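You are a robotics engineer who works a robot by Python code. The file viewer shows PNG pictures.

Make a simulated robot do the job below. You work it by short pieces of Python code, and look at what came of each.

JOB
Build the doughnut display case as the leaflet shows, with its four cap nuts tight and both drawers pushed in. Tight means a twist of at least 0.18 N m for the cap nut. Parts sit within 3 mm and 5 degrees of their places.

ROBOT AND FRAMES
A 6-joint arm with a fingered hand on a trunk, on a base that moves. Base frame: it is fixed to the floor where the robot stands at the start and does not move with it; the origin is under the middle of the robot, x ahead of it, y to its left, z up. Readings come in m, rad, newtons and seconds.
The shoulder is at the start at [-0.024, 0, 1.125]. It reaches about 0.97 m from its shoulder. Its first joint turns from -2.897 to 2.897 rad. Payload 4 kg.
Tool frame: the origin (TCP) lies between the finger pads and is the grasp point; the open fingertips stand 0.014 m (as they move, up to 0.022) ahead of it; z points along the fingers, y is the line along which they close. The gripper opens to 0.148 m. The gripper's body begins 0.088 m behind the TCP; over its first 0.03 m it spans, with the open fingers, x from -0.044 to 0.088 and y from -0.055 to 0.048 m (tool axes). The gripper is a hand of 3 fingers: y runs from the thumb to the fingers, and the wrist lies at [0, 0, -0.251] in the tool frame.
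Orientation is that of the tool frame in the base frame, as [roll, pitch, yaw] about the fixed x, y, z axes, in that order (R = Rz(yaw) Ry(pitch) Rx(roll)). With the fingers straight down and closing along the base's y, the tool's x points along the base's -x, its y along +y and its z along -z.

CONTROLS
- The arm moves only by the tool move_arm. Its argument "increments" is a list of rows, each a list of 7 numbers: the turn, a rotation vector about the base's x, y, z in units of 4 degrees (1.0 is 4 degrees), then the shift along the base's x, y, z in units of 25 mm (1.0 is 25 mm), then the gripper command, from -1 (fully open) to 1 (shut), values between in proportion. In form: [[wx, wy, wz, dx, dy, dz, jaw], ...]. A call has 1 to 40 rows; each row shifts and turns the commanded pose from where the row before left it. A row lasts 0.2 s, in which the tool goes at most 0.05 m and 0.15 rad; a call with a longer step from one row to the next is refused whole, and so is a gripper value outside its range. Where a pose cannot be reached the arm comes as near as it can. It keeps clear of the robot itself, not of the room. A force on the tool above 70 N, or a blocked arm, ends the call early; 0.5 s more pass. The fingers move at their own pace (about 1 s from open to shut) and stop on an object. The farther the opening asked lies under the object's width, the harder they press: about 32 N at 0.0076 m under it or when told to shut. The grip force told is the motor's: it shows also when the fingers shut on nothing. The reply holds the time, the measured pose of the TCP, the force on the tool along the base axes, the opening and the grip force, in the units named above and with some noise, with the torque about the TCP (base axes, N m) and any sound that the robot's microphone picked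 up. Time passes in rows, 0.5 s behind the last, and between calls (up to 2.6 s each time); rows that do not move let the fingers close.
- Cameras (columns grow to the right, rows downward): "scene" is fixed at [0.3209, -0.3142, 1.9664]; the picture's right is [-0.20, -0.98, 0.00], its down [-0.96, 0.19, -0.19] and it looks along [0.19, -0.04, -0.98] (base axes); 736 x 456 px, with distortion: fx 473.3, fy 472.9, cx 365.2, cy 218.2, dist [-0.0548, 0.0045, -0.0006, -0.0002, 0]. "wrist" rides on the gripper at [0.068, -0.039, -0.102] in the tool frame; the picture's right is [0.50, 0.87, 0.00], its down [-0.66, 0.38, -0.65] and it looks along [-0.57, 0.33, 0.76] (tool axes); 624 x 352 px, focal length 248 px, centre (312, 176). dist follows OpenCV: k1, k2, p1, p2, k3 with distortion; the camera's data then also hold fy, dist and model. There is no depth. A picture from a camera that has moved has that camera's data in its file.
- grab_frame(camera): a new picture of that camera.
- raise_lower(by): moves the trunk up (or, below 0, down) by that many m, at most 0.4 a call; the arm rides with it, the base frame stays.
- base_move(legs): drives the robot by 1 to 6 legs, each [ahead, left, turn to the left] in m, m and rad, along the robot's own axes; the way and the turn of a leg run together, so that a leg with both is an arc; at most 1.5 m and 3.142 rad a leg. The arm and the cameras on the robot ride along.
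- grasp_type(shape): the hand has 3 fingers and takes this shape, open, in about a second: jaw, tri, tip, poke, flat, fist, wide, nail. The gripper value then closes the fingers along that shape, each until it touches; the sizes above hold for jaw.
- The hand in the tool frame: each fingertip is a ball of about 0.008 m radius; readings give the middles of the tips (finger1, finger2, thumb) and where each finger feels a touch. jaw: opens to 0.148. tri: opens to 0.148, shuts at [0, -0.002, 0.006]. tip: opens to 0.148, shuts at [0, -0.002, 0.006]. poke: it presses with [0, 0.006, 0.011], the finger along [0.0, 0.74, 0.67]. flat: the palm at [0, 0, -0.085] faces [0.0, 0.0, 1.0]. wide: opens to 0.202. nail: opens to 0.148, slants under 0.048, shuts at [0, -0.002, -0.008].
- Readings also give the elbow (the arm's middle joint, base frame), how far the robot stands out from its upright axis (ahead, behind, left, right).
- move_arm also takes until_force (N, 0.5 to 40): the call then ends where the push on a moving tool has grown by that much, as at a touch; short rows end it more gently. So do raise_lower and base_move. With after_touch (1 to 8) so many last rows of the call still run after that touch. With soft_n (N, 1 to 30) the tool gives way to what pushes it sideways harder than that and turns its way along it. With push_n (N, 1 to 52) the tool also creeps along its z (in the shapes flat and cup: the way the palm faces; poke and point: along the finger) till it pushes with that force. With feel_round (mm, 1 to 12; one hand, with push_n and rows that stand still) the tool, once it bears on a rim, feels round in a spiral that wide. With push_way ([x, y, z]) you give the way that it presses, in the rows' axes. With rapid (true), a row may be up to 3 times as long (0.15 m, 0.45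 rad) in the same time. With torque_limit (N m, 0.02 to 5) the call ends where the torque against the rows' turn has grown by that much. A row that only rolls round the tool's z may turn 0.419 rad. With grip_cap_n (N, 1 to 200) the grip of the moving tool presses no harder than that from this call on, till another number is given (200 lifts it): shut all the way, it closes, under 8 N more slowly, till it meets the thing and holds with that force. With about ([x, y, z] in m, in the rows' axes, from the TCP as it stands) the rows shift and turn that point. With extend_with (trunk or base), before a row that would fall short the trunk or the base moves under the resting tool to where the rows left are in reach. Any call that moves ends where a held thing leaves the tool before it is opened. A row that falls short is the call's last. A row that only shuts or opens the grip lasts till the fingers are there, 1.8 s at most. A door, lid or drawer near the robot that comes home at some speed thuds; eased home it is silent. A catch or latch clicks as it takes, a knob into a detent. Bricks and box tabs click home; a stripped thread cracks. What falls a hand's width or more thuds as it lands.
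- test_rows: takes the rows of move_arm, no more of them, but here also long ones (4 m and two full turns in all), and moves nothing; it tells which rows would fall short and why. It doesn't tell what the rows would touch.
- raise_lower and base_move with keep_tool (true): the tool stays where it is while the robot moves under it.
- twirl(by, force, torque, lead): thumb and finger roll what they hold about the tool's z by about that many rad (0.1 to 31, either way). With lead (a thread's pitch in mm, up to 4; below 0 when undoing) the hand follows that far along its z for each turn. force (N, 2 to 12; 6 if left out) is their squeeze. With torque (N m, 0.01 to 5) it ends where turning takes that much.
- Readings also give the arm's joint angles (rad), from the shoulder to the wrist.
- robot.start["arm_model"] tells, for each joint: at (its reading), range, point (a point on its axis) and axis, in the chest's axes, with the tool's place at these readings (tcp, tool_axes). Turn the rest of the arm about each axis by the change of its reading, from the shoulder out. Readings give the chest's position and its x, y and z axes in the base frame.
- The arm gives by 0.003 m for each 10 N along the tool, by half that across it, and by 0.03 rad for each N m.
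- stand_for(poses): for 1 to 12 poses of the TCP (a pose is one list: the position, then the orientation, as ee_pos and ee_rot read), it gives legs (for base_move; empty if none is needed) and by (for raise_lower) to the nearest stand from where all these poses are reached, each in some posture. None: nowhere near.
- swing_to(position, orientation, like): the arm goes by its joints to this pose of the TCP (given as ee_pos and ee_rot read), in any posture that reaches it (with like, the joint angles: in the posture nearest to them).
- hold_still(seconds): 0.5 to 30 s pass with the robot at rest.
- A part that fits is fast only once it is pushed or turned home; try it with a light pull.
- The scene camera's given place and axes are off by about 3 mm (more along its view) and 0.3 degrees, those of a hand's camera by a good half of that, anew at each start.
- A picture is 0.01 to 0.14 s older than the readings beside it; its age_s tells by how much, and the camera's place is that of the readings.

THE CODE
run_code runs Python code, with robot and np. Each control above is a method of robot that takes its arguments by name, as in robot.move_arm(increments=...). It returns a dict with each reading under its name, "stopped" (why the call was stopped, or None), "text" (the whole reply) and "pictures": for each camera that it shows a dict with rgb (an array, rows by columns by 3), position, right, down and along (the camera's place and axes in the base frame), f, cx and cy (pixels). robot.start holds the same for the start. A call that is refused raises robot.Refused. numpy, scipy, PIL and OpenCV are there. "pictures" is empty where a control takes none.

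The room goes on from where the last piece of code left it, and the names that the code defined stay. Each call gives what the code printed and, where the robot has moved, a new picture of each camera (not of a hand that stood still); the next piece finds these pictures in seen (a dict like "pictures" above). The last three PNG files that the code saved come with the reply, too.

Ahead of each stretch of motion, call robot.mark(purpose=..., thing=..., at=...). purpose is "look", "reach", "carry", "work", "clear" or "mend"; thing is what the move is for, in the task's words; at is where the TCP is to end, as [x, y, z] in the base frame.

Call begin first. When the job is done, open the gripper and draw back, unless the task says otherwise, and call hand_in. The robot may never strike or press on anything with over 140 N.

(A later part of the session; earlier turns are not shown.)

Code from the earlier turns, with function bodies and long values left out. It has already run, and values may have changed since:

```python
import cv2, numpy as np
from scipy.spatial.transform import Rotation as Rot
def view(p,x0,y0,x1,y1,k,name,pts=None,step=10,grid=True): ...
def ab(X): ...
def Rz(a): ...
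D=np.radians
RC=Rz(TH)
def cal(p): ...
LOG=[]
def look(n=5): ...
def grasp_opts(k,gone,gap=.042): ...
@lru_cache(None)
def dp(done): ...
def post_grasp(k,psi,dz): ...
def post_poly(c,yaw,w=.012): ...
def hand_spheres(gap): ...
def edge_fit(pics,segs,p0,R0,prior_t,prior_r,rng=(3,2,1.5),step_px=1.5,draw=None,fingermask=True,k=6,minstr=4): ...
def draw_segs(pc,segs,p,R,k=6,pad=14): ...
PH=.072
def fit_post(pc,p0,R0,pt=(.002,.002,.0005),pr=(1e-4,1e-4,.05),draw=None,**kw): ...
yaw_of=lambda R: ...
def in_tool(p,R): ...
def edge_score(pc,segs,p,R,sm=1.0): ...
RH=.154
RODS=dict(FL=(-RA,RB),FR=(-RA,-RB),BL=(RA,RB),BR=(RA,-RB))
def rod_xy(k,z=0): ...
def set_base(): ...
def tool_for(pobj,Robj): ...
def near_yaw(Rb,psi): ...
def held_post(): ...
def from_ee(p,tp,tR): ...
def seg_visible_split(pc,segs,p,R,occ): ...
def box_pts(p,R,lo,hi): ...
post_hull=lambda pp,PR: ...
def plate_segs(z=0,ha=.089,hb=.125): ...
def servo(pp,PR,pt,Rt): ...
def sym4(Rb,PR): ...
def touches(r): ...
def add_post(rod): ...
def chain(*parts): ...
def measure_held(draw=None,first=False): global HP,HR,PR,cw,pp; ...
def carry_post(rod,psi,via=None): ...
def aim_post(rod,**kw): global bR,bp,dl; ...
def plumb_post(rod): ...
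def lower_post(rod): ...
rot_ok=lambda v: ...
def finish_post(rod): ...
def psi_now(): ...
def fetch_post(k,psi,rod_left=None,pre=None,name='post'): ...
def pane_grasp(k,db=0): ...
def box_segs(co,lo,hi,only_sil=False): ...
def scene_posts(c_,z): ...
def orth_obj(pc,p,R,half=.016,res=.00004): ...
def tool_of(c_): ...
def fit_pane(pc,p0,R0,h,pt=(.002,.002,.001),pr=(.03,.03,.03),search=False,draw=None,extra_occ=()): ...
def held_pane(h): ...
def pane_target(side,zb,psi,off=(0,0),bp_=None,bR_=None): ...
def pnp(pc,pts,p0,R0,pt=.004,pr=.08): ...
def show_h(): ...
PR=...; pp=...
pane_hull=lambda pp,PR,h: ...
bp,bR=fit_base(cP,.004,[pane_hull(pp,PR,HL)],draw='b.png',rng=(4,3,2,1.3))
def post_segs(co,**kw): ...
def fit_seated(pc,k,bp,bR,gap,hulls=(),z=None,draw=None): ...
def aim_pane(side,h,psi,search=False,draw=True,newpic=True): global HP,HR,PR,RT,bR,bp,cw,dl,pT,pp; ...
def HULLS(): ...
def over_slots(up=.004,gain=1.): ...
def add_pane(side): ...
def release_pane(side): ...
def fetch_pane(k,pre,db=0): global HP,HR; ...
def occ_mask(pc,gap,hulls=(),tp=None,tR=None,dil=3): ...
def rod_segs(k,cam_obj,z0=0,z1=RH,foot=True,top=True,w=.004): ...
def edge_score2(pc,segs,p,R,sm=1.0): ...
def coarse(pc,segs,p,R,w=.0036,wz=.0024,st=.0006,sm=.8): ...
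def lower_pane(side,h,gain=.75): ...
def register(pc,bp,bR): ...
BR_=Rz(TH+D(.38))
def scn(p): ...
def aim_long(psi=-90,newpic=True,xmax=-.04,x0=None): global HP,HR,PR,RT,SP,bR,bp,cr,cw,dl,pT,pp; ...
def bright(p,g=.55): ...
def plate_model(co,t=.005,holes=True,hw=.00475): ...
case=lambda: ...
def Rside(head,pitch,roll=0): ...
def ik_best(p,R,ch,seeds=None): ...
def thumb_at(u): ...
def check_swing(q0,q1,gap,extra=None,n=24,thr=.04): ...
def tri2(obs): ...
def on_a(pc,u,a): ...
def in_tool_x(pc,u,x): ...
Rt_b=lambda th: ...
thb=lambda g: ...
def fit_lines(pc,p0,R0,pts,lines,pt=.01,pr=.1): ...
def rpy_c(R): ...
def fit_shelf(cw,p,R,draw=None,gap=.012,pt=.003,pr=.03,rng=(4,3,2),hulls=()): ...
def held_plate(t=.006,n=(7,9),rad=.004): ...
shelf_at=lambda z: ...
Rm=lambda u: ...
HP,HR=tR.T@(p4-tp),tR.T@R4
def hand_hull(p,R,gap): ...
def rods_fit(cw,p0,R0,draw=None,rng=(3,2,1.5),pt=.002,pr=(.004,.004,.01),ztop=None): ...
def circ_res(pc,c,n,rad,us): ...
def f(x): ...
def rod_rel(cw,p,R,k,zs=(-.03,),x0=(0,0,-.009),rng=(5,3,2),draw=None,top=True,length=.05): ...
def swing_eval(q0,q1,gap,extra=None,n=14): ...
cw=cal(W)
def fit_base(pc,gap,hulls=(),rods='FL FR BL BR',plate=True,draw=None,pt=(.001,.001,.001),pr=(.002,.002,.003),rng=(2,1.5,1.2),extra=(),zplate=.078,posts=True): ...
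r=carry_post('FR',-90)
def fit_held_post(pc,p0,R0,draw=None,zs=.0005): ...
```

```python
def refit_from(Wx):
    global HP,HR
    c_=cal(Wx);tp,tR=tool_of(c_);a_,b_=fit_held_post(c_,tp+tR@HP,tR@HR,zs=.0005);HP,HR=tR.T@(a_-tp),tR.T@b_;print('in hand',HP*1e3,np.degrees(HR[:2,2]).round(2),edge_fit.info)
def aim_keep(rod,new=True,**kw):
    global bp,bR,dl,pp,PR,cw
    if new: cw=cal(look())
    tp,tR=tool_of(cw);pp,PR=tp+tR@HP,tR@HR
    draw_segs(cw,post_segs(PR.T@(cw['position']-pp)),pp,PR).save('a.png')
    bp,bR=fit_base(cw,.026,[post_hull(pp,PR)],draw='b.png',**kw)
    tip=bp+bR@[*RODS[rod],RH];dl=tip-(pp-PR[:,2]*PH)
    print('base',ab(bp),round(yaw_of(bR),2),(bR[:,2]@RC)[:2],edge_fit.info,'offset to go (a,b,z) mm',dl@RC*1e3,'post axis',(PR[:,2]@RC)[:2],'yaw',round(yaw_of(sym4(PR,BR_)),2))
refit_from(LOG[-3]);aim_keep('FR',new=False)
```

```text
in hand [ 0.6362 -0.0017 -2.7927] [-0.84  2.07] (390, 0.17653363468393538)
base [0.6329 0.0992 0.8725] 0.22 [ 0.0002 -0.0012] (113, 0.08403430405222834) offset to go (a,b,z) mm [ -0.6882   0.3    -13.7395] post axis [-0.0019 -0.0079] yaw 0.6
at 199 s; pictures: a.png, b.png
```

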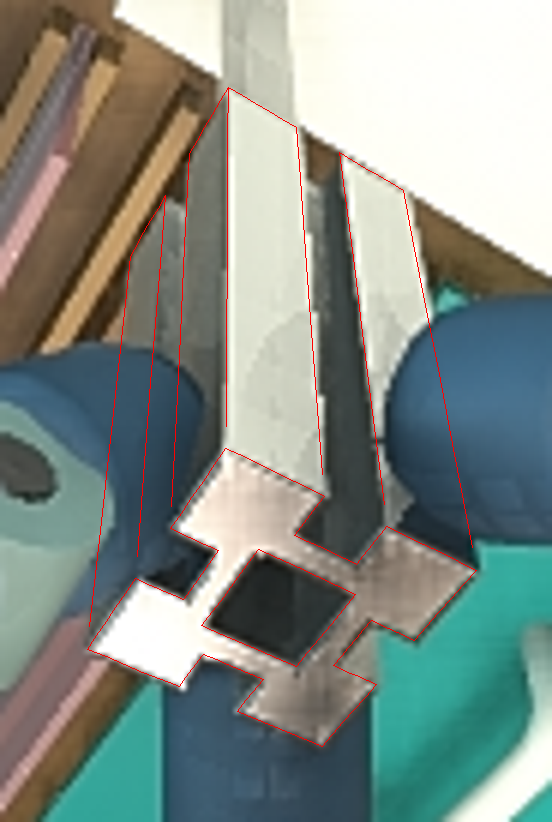

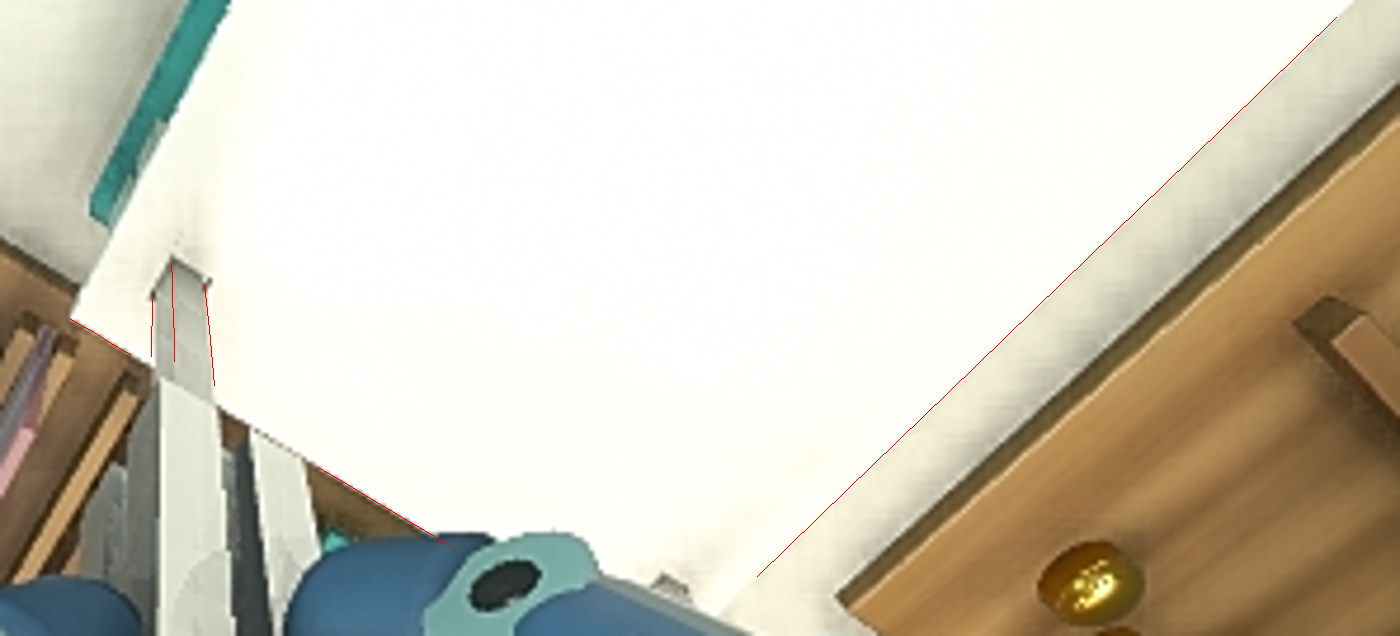

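```python
r=lower_post('FR');print(touches(r))
W=look();cw=cal(W);tp,tR=tool_of(cw);print('post top',ab(tp+tR@HP))
```

```text
t 200.3 stop None | ab [ 0.5615 -0.0099  1.0851] F [0.1, -0.4, -1.0] T [-0.04, 0.0, 0.01] gap 0.0207 grip 17.6
t 201.9 stop None | ab [ 0.5621 -0.0095  1.0263] F [-0.4, -0.2, 0.1] T [0.01, -0.02, -0.01] gap 0.0207 grip 18.1
t 203.3 stop None | ab [ 0.562  -0.0105  1.0153] F [0.4, 0.0, 1.4] T [0.03, 0.01, 0.01] gap 0.0207 grip 17.7
['fingertips: [[0.0172, 0.0096, 0.0048], [-0.0164, 0.0082, 0.0061], [0.0, -0.013, 0.0047]]', 'touch: [[0.0131, 0.0104, 0.0057], [-0.0109, 0.0094, 0.0059], [-0.0001, -0.0102, 0.0021]]']
cam in tool [ 0.0686 -0.0394 -0.1023] [-0.08 -0.04  0.12]
post top [ 0.5619 -0.0099  1.0187]
at 203 s; pictures: scene, wrist
```

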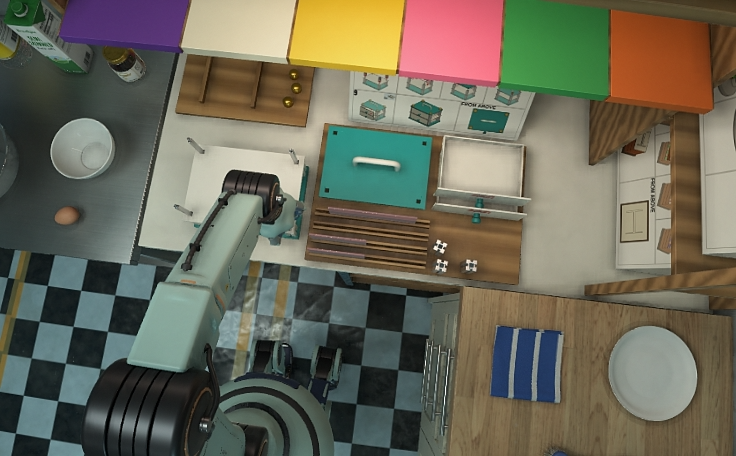

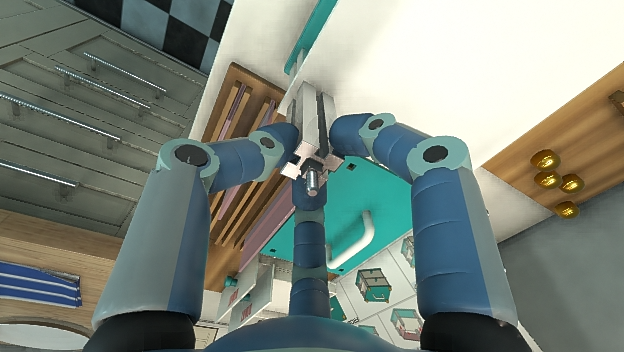

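```python
a_,b_=fit_held_post(cw,tp+tR@HP,tR@HR,zs=.001,draw='a.png');print(ab(a_),tR.T@(a_-tp)*1e3,b_[:,2]@RC,edge_fit.info)
bp,bR=fit_base(cw,.026,[post_hull(a_,b_)],rods='BL BR',draw='b.png');print(ab(bp))
view(W,270,60,350,210,7,'c.png')
```

```text
[ 0.5619 -0.01    1.0186] [ 0.508   0.0501 -2.7265] [-0.0115 -0.0007  1.0001] (380, 0.23672089046615322)
[0.634  0.0989 0.8722]
at 203 s; pictures: a.png, b.png, c.png
```

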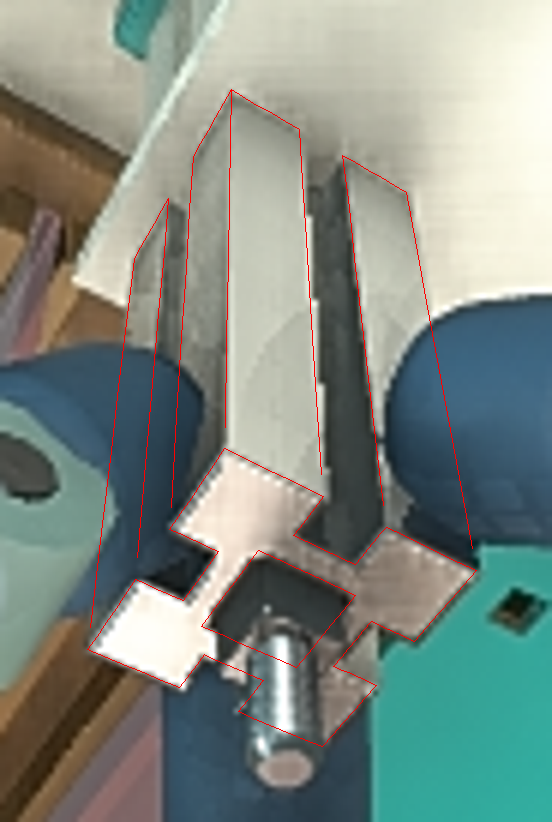

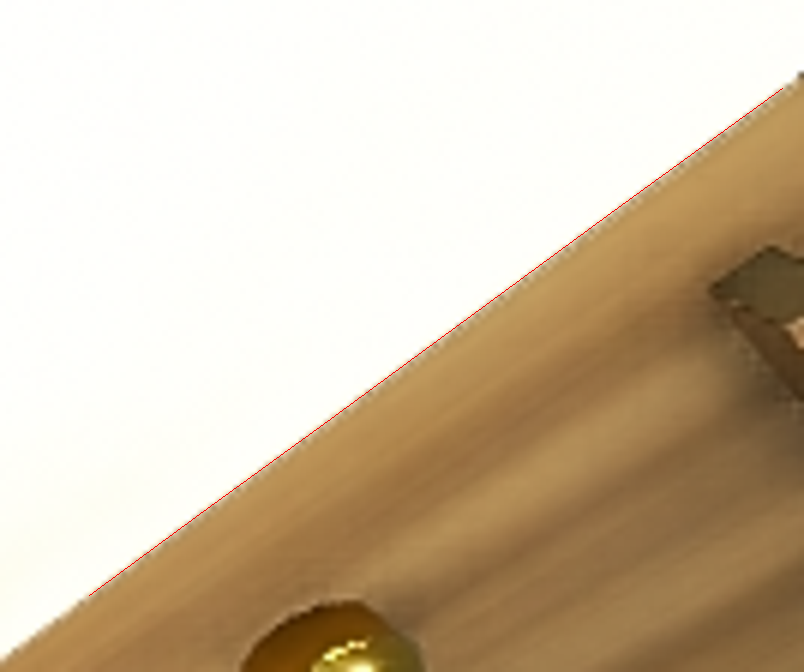

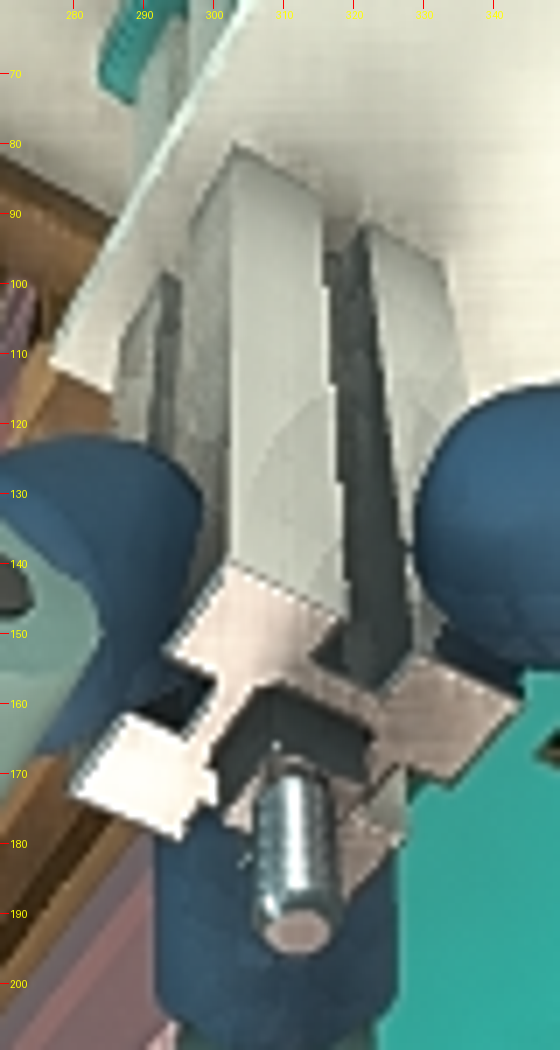

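```python
r=fetch_post('E',-90,rod_left='FR')
if r is not None:
    measure_held(draw='c.png',first=True)
    r=carry_post('BR',-90)
    if r is not None: aim_post('BR')
```

```text
t 204.6 stop None | ab [ 0.5617 -0.0105  1.0153] F [0.1, 1.1, 0.5] T [0.02, 0.01, 0.0] gap 0.0445 grip 0.1
rows 15 ik 0.0 q [ 0.84  0.66  0.    1.49  0.13  0.91 -0.9 ] step 0.11 | every row is in reach | near: {'rodFR': (14, 'f1', 1), 'postA': (19, 'f1', 14), 'postB': (19, 'f1', 14), 'setFR': (5, 'f1', 0)}
t 209.3 stop None | ab [ 0.526  -0.4174  0.9379] F [-0.4, -1.0, 0.5] T [-0.04, 0.01, 0.04] gap 0.0262 grip 13.6
['fingertips: [[0.0166, 0.0076, 0.0051], [-0.0168, 0.0072, 0.0048], [-0.0001, -0.0166, 0.0042]]', 'touch: [[0.0115, 0.008, 0.0045], [-0.0126, 0.0079, 0.0051], [-0.0004, -0.0127, 0.002]]']
cam in tool [ 0.0676 -0.0392 -0.1026] [-0.07  0.06  0.02]
in hand [-0.4031 -3.3332 -2.7425] tilt [1.17 1.45] yaw -3.1 (367, 0.23548952446095284)
rows 17 ik 0.0 q [0.04 0.43 0.   1.29 0.03 1.26 0.01] step 0.08 | every row is in reach | near: {'counter': (18, 'held', 0), 'rodBR': (5, 'held', 16)}
t 213.1 stop None | ab [ 0.7101 -0.0094  1.1124] F [0.1, 0.2, 0.1] T [0.02, -0.01, 0.0] gap 0.0248 grip 18.0
cam in tool [ 0.0672 -0.0395 -0.1009] [-0.24 -0.08 -0.04]
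in hand [-1.1612 -1.0726 -2.3296] tilt [0.41 1.82] yaw -1.8 (380, 0.1834369776766191)
base [0.6336 0.0971 0.8718] 0.28 [0.0008 0.0002] (156, 0.04985034695200061) offset to go (a,b,z) mm [ -2.2139   1.4552 -16.2456] post axis [ 0.0068 -0.006 ] yaw -1.01
at 213 s; pictures: scene, wrist, c.png, a.png, b.png
```

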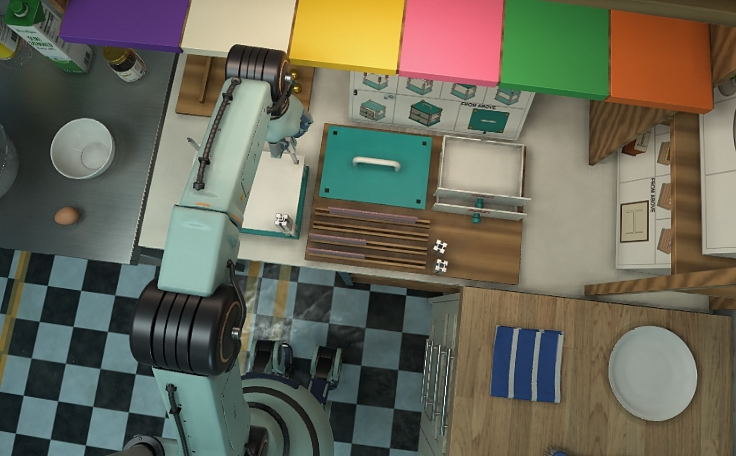

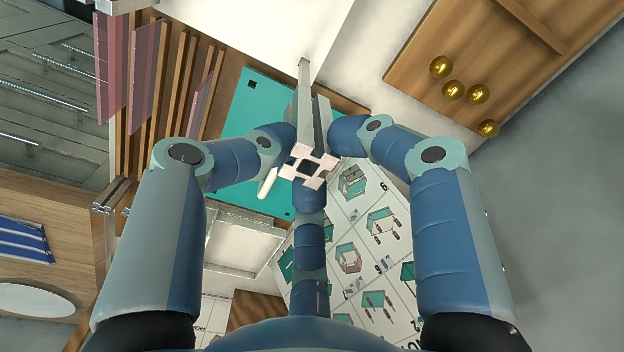

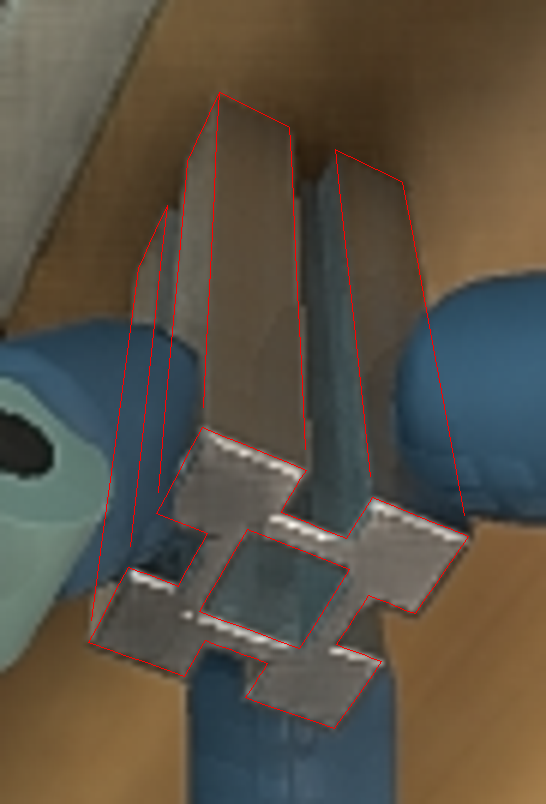

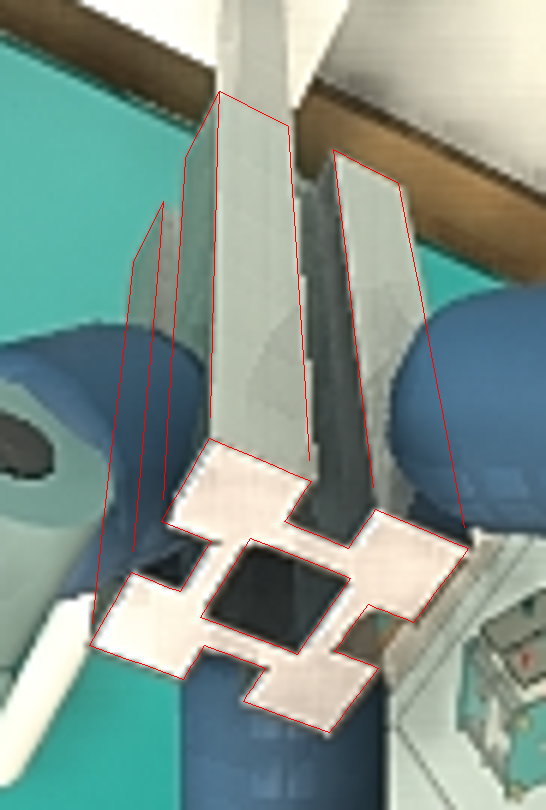

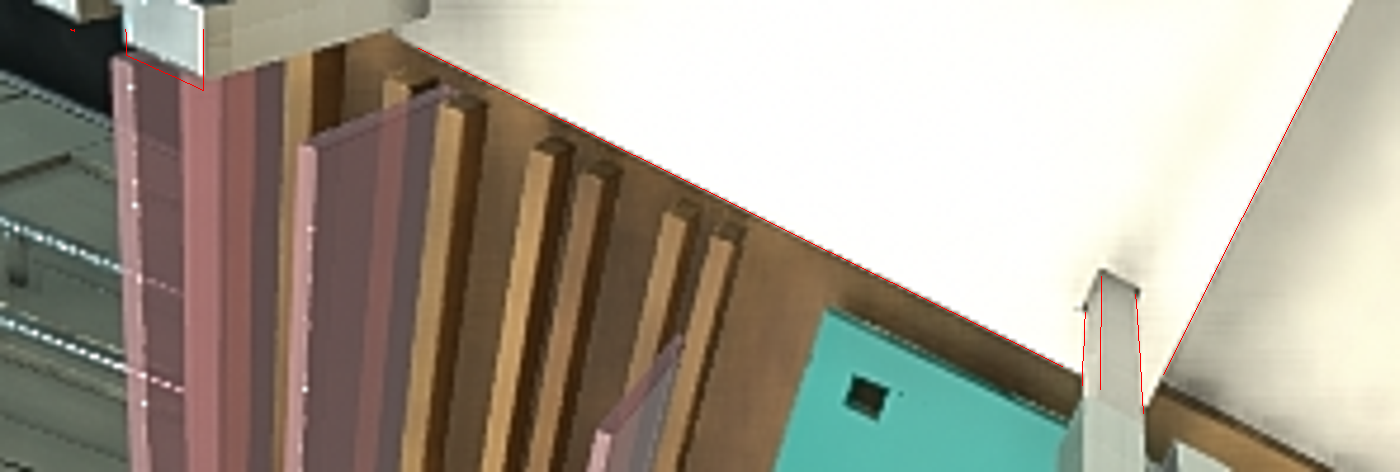

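```python
plumb_post('BR');aim_keep('BR',rods='BR BL')
```

```text
t 213.7 stop None | ab [ 0.7076 -0.008   1.1098] F [0.8, 0.5, -0.2] T [0.0, 0.02, 0.0] gap 0.0245 grip 18.2
cam in tool [ 0.0674 -0.0413 -0.1025] [-0.22  0.09  0.01]
base [0.6322 0.0976 0.873 ] 0.2 [0.0006 0.0005] (146, 0.05693255040552186) offset to go (a,b,z) mm [ -0.4507   0.0502 -13.9427] post axis [-0.0042 -0.0072] yaw 0.43
at 214 s; pictures: scene, wrist, a.png, b.png
```

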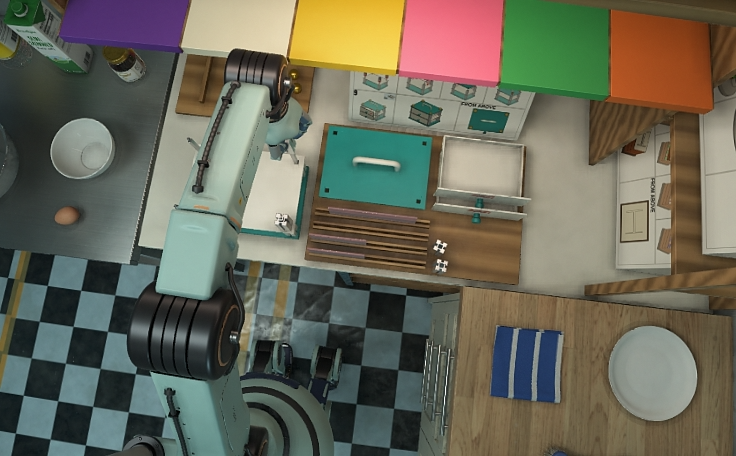

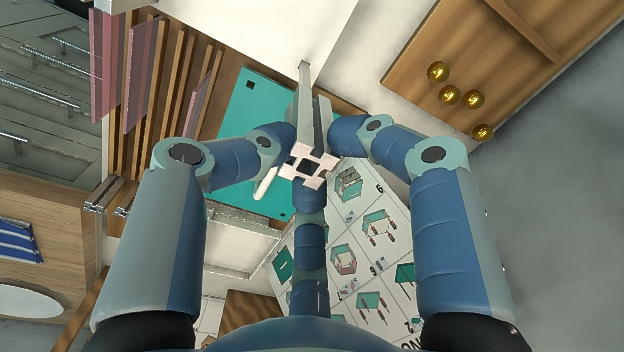

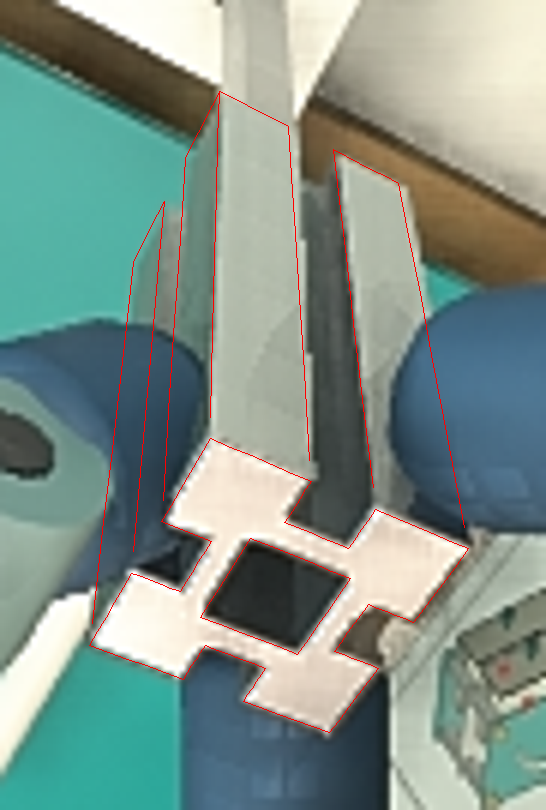

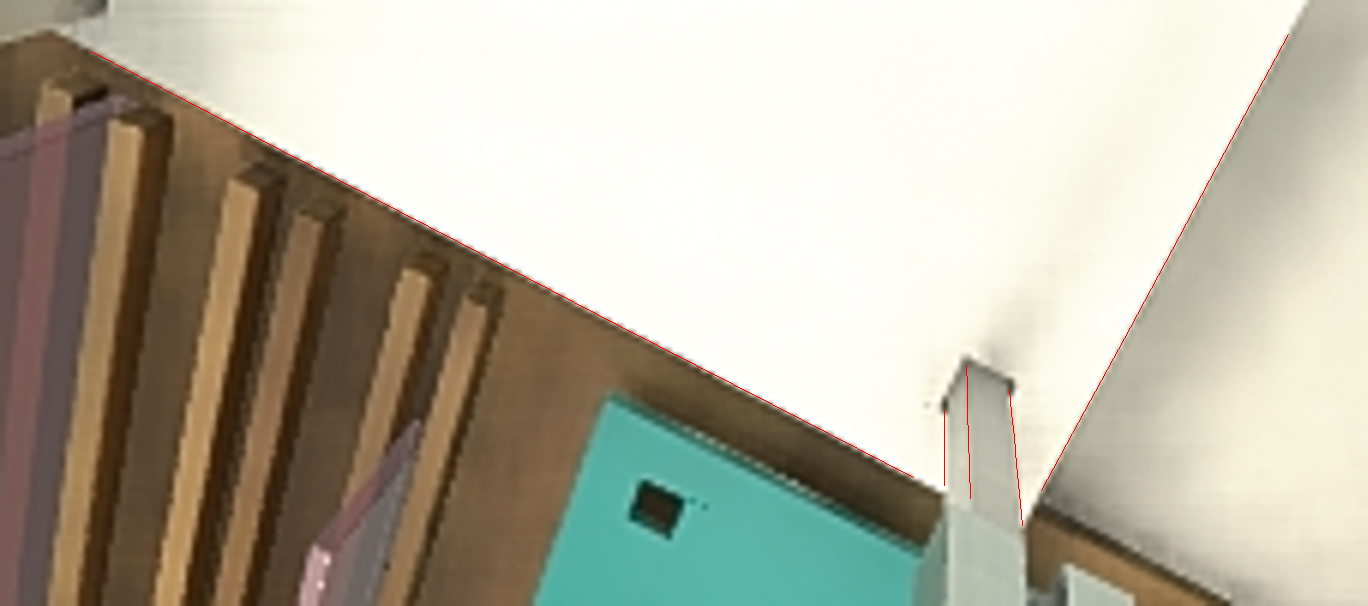

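```python
def seat_post(rod):
    global cw
    r=lower_post(rod);print(touches(r))
    W=look();cw=cal(W);tp,tR=tool_of(cw)
    a_,b_=fit_held_post(cw,tp+tR@HP,tR@HR,zs=.001,draw='a.png');print('post top',ab(a_),tR.T@(a_-tp)*1e3,b_[:,2]@RC,'yaw',round(yaw_of(sym4(b_,BR_)),1),edge_fit.info)
    return a_[2]<1.0235
ok=seat_post('BR');print(ok)
```

```text
t 215.5 stop None | ab [ 0.7069 -0.0064  1.0854] F [-0.7, -0.4, -0.6] T [-0.01, 0.05, 0.0] gap 0.0245 grip 17.3
t 217.0 stop None | ab [ 0.7075 -0.0086  1.0246] F [-0.9, -1.6, -0.4] T [0.01, 0.02, -0.03] gap 0.0248 grip 18.3
t 218.3 stop None | ab [ 0.7086 -0.0077  1.0158] F [-1.4, -1.9, 0.8] T [-0.01, 0.04, 0.0] gap 0.026 grip 18.4
['fingertips: [[0.016, 0.0088, 0.0051], [-0.0172, 0.0093, 0.0046], [-0.0003, -0.0146, 0.0027]]', 'touch: [[0.0123, 0.0092, 0.0052], [-0.0123, 0.0092, 0.0042], [-0.001, -0.0115, 0.0015]]']
cam in tool [ 0.0669 -0.0412 -0.1007] [-0.3  -0.05  0.04]
post top [ 0.7057 -0.0107  1.0177] [-0.8832 -1.1718 -2.7334] [0.0045 0.0061 1.    ] yaw 0.3 (360, 0.2565246804596818)
True
at 218 s; pictures: scene, wrist, a.png
```

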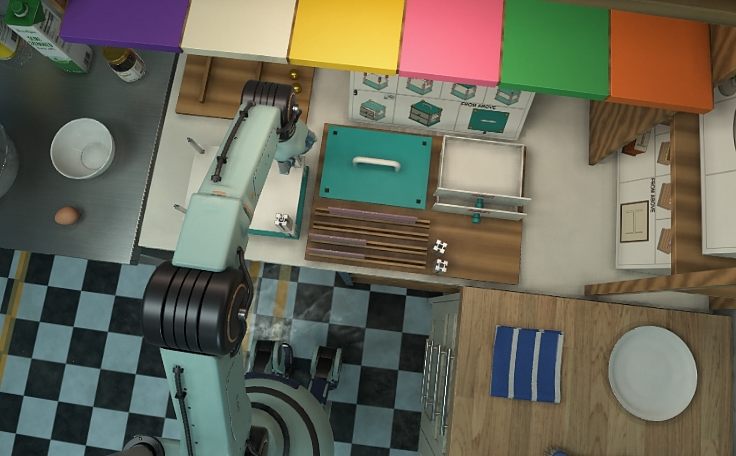

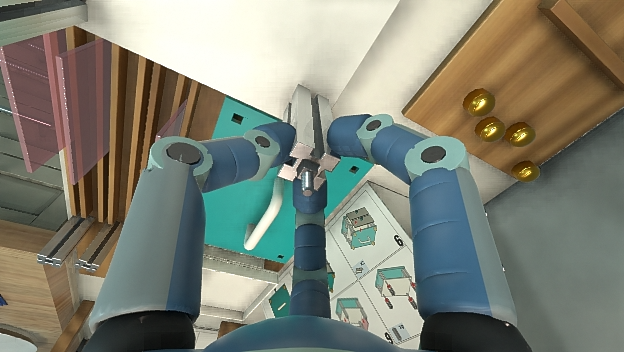

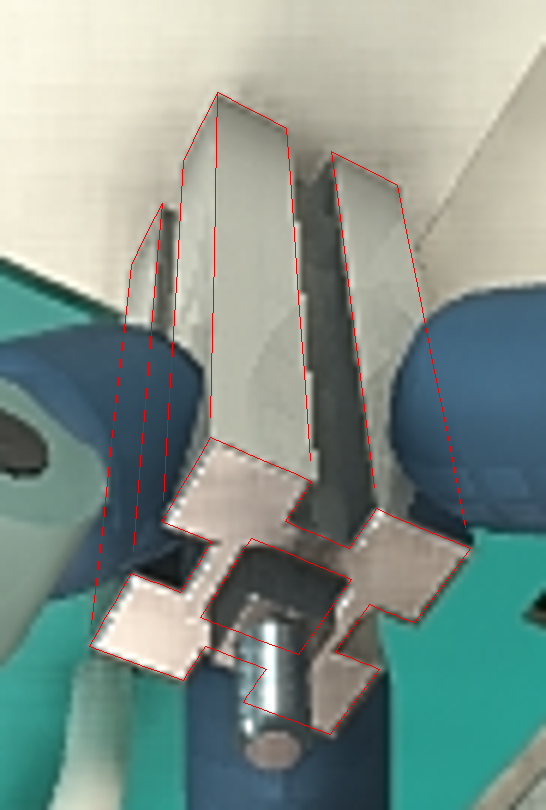

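```python
r=fetch_post('B',-18,rod_left='BR')
if r is not None:
    measure_held(first=True)
    r=carry_post('BL',0)
    if r is not None: aim_post('BL',rods='BL')
```

```text
t 219.5 stop None | ab [ 0.7069 -0.0062  1.0171] F [0.6, -0.2, -0.9] T [0.0, -0.02, -0.03] gap 0.0459 grip 0.0
rows 14 ik 0.0 q [ 0.71  0.59  0.    1.61  0.11  0.85 -2.02] step 0.21 | every row is in reach | near: {'awning': (13, 'wrist', 0), 'rodBR': (15, 'th', 0), 'postA': (14, 'f1', 13), 'setBR': (4, 'f2', 0)}
t 223.8 stop None | ab [ 0.56   -0.3454  0.9368] F [-0.3, -1.3, 0.0] T [-0.03, -0.03, -0.01] gap 0.0271 grip 16.2
['fingertips: [[0.0168, 0.008, 0.003], [-0.0166, 0.0079, 0.0049], [0.0, -0.0162, 0.0026]]', 'touch: [[0.012, 0.0076, 0.0049], [-0.0118, 0.0077, 0.0042], [-0.0001, -0.0124, 0.0027]]']
cam in tool [ 0.0697 -0.0402 -0.1023] [-0.28 -0.03  0.07]
in hand [-1.9936 -2.352  -2.5551] tilt [ 3.99 -1.  ] yaw 0.9 (267, 0.3303487327421537)
rows 21 ik 0.0 q [-0.35  0.62  0.    0.98 -0.04  1.49 -1.22] step 0.1 | every row is in reach | near: {'awning': (8, 'neck', 20), 'counter': (16, 'held', 0), 'rodBL': (5, 'held', 20), 'postA': (14, 'f1', 0)}
t 228.5 stop None | ab [0.7008 0.2105 1.1114] F [-0.1, -0.6, -0.4] T [0.02, 0.01, -0.02] gap 0.0264 grip 17.6
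cam in tool [ 0.0683 -0.0385 -0.1021] [-0.18 -0.03 -0.04]
in hand [-0.9    -2.3174 -4.1514] tilt [-0.85  0.63] yaw 0.6 (362, 0.2135148567120847)
base [0.6346 0.0992 0.8708] 0.33 [-0.0001  0.0006] (125, 0.04435760384488066) offset to go (a,b,z) mm [  8.6808   0.4218 -19.4818] post axis [0.0753 0.0291] yaw 0.53
at 228 s; pictures: scene, wrist, a.png, b.png
```

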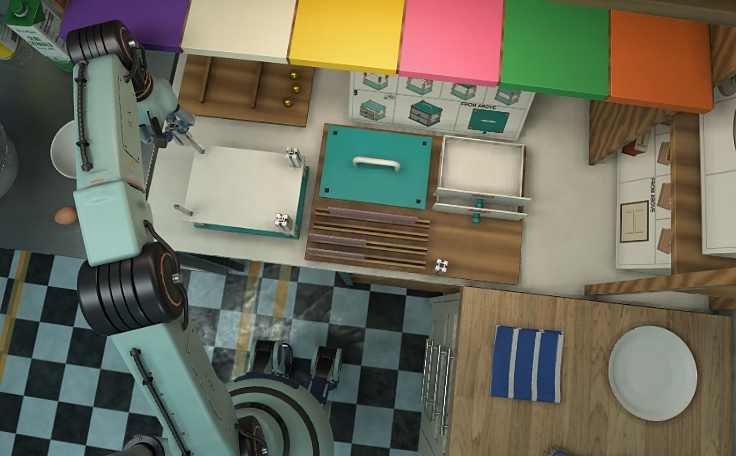

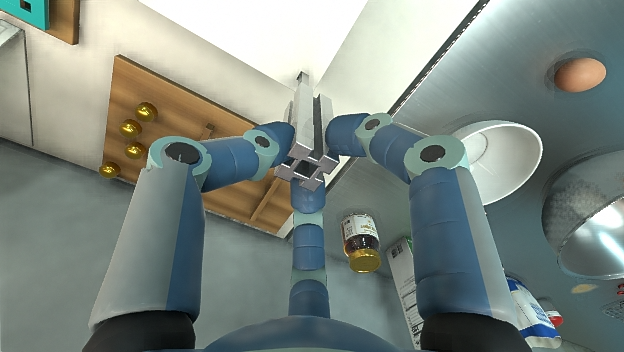

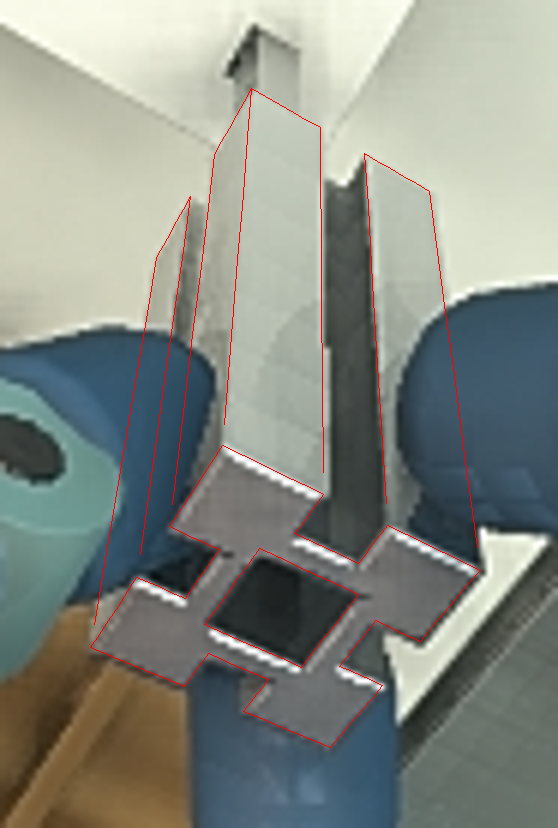

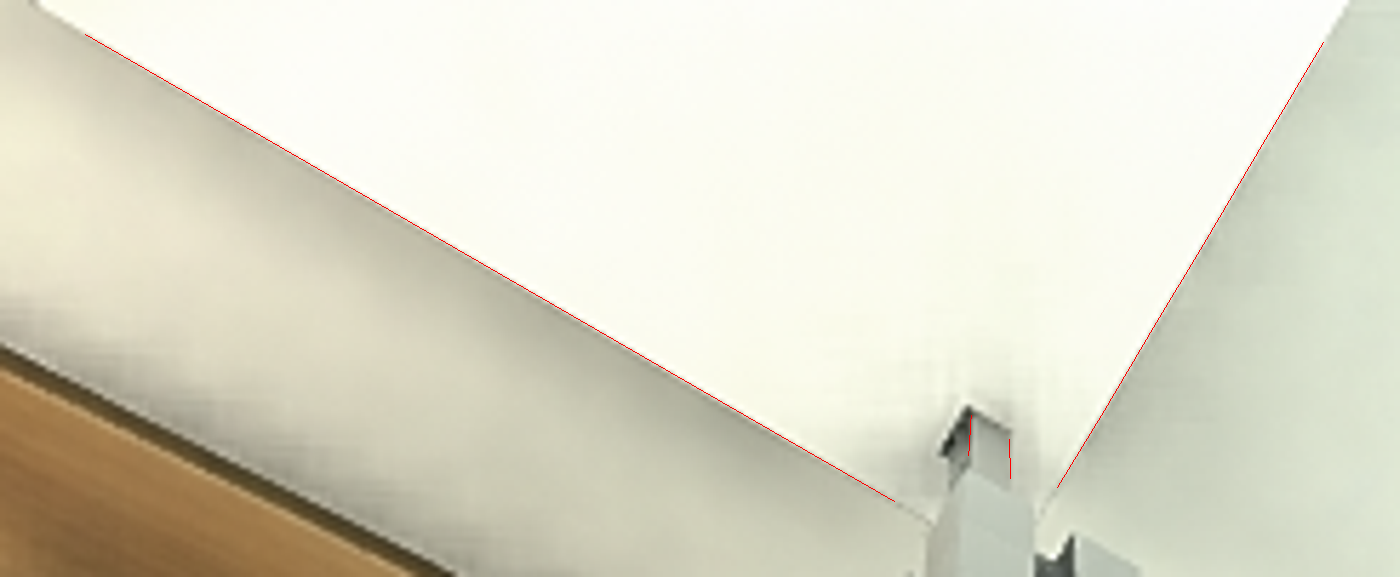

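```python
plumb_post('BL');aim_keep('BL',rods='BL')
```

```text
t 229.1 stop None | ab [0.7044 0.2091 1.1047] F [-0.8, 0.6, -1.1] T [0.0, 0.0, 0.0] gap 0.0264 grip 18.0
cam in tool [ 0.0686 -0.04   -0.103 ] [-0.3   0.09 -0.1 ]
base [0.6346 0.0992 0.8692] 0.32 [0.0002 0.0008] (148, 0.07599726681354864) offset to go (a,b,z) mm [  0.6288   0.7511 -15.2246] post axis [ 0.0037 -0.0053] yaw 0.56
at 229 s; pictures: scene, wrist, a.png, b.png
```

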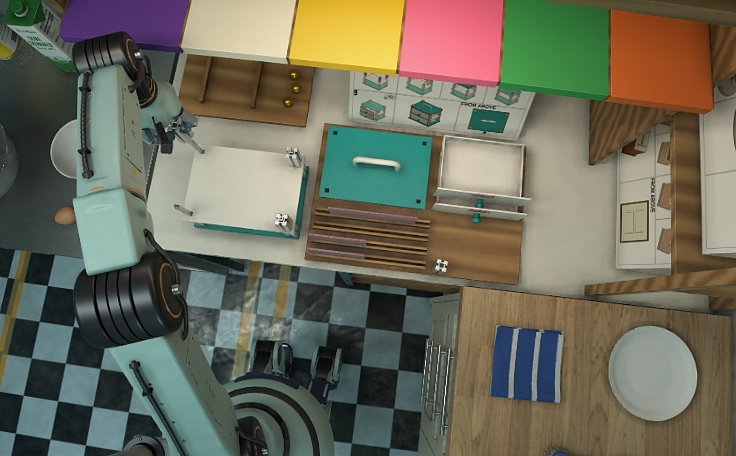

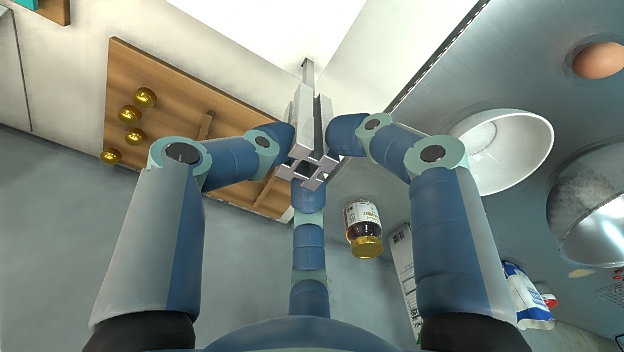

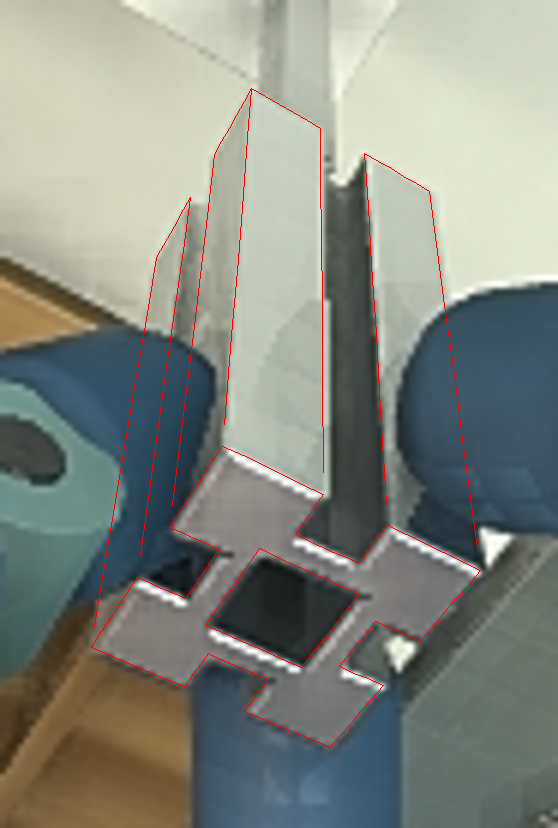

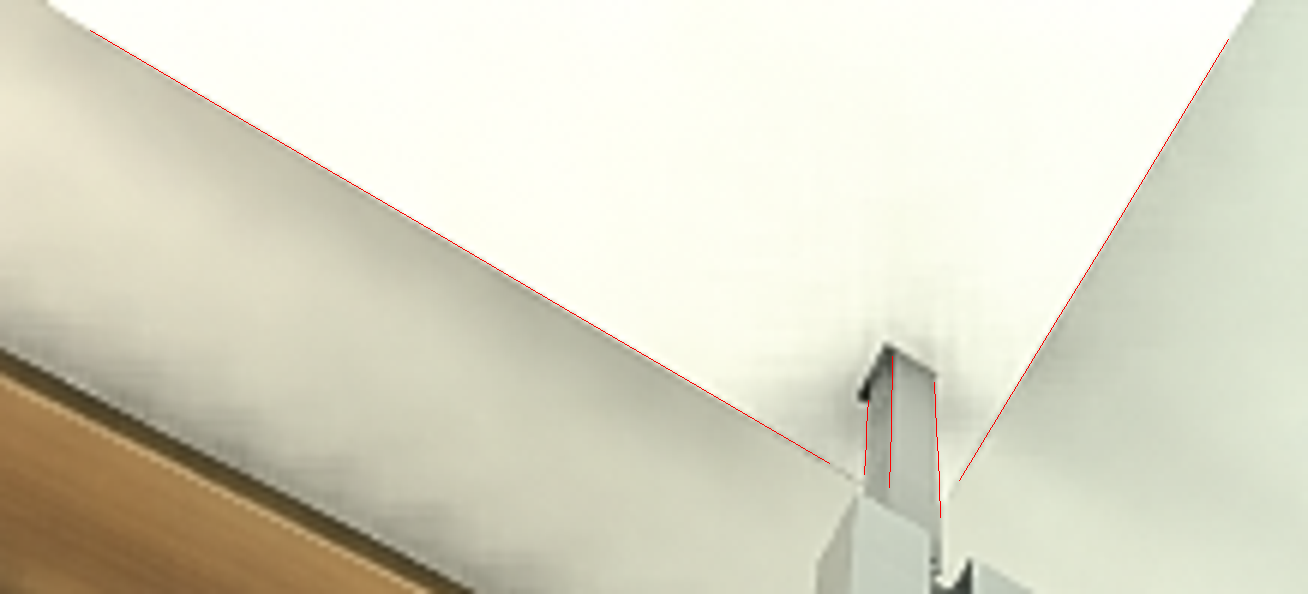

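```python
dl[:2]*=.7
ok=seat_post('BL');print(ok)
```

```text
t 231.0 stop None | ab [0.7049 0.2098 1.0801] F [0.5, -0.8, -1.2] T [-0.02, -0.04, -0.03] gap 0.0262 grip 17.9
t 232.5 stop None | ab [0.7054 0.2085 1.0241] F [-0.9, -0.3, -0.9] T [0.05, -0.05, 0.0] gap 0.0256 grip 18.2
t 233.9 stop None | ab [0.7062 0.2079 1.0145] F [-0.2, 0.7, 0.9] T [-0.02, 0.0, 0.01] gap 0.0256 grip 18.3
['fingertips: [[0.016, 0.0079, 0.0032], [-0.0172, 0.0082, 0.0032], [-0.0002, -0.0146, 0.0042]]', 'touch: [[0.0114, 0.0074, 0.0036], [-0.0124, 0.0079, 0.0043], [0.0, -0.0118, 0.0028]]']
cam in tool [ 0.068  -0.0382 -0.1009] [-0.13 -0.04 -0.  ]
post top [0.7063 0.2061 1.0202] [ 0.64   -3.1033 -6.5219] [-0.0104 -0.0157  0.9999] yaw 0.6 (350, 0.2585662643949818)
True
at 234 s; pictures: scene, wrist, a.png
```

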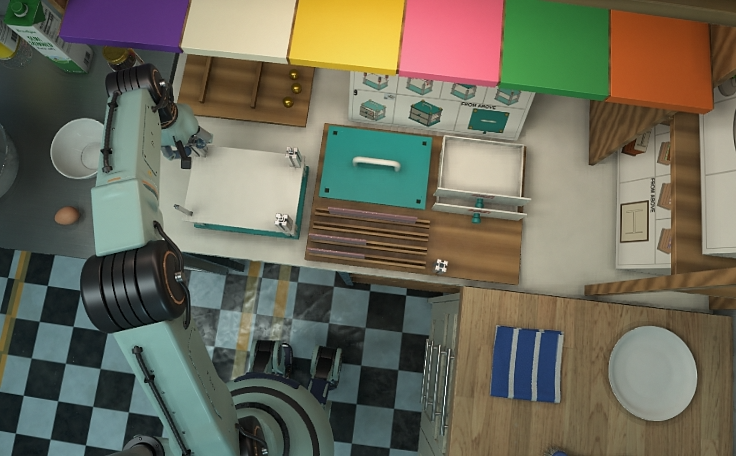

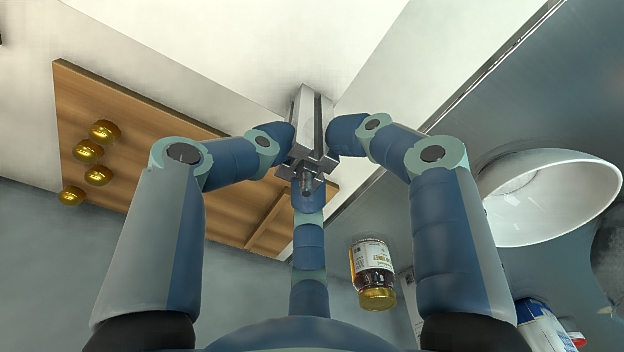

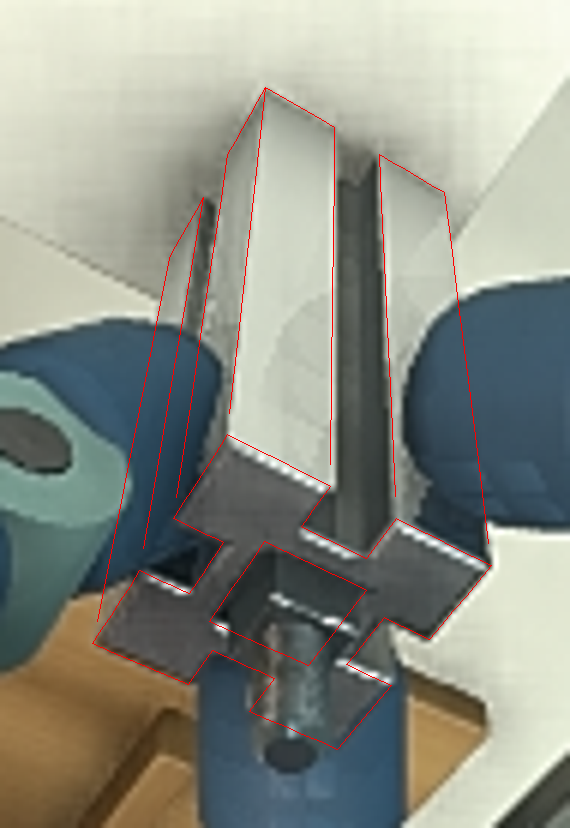

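```python
r=fetch_post('A',-7,rod_left='BL')
if r is not None:
    measure_held(first=True,draw='c.png')
    if edge_fit.info[1]>.3: HR=Rz(np.arctan2(HR[1,0],HR[0,0]))@np.diag([1.,-1,-1]);print('poor fit: take it as plumb')
    r=carry_post('FL',0)
    if r is not None: aim_post('FL',rods='FL')
```

```text
t 235.2 stop None | ab [0.7061 0.2079 1.0145] F [0.5, -1.1, -0.2] T [0.0, -0.01, 0.0] gap 0.0457 grip 0.1
rows 20 ik 0.0 q [ 0.77  0.53  0.    1.72  0.13  0.79 -2.28] step 0.1 | every row is in reach | near: {'awning': (10, 'wrist', 0), 'rodBL': (15, 'f1', 0), 'setBL': (5, 'f1', 0)}
t 240.8 stop None | ab [ 0.5155 -0.3501  0.9376] F [-0.8, 0.4, -0.2] T [-0.01, 0.0, -0.02] gap 0.0278 grip 12.3
['fingertips: [[0.0159, 0.008, 0.0039], [-0.0164, 0.0086, 0.0051], [0.0005, -0.0178, 0.0037]]', 'touch: [[0.0108, 0.0078, 0.0042], [-0.0131, 0.0058, 0.0052], [-0.0016, -0.0127, 0.004]]']
cam in tool [ 0.0688 -0.039  -0.1016] [-0.18  0.03 -0.08]
in hand [ 0.725  -4.8484 -3.158 ] tilt [-0.4   0.32] yaw 7.5 (378, 0.24017585112600592)
rows 21 ik 0.0 q [-0.47  0.18  0.    1.7  -0.06  1.13 -1.2 ] step 0.08 | every row is in reach | near: {'counter': (18, 'held', 0), 'rodFL': (5, 'held', 20)}
t 245.5 stop None | ab [0.5584 0.21   1.1101] F [-0.3, 0.7, -0.4] T [0.01, -0.02, -0.02] gap 0.0239 grip 17.7
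cam in tool [ 0.067  -0.0376 -0.1018] [-0.16  0.03 -0.23]
in hand [-1.8182 -7.2305 -4.0477] tilt [ 3.4  -4.68] yaw 0.5 (181, 0.30720769902509265)
base [0.6334 0.0991 0.8719] 0.43 [-0.0009  0.0009] (129, 0.13819086714444317) offset to go (a,b,z) mm [ -6.5111  -5.1623 -16.9607] post axis [-0.0589 -0.0904] yaw 7.2
at 245 s; pictures: scene, wrist, c.png, a.png, b.png
```

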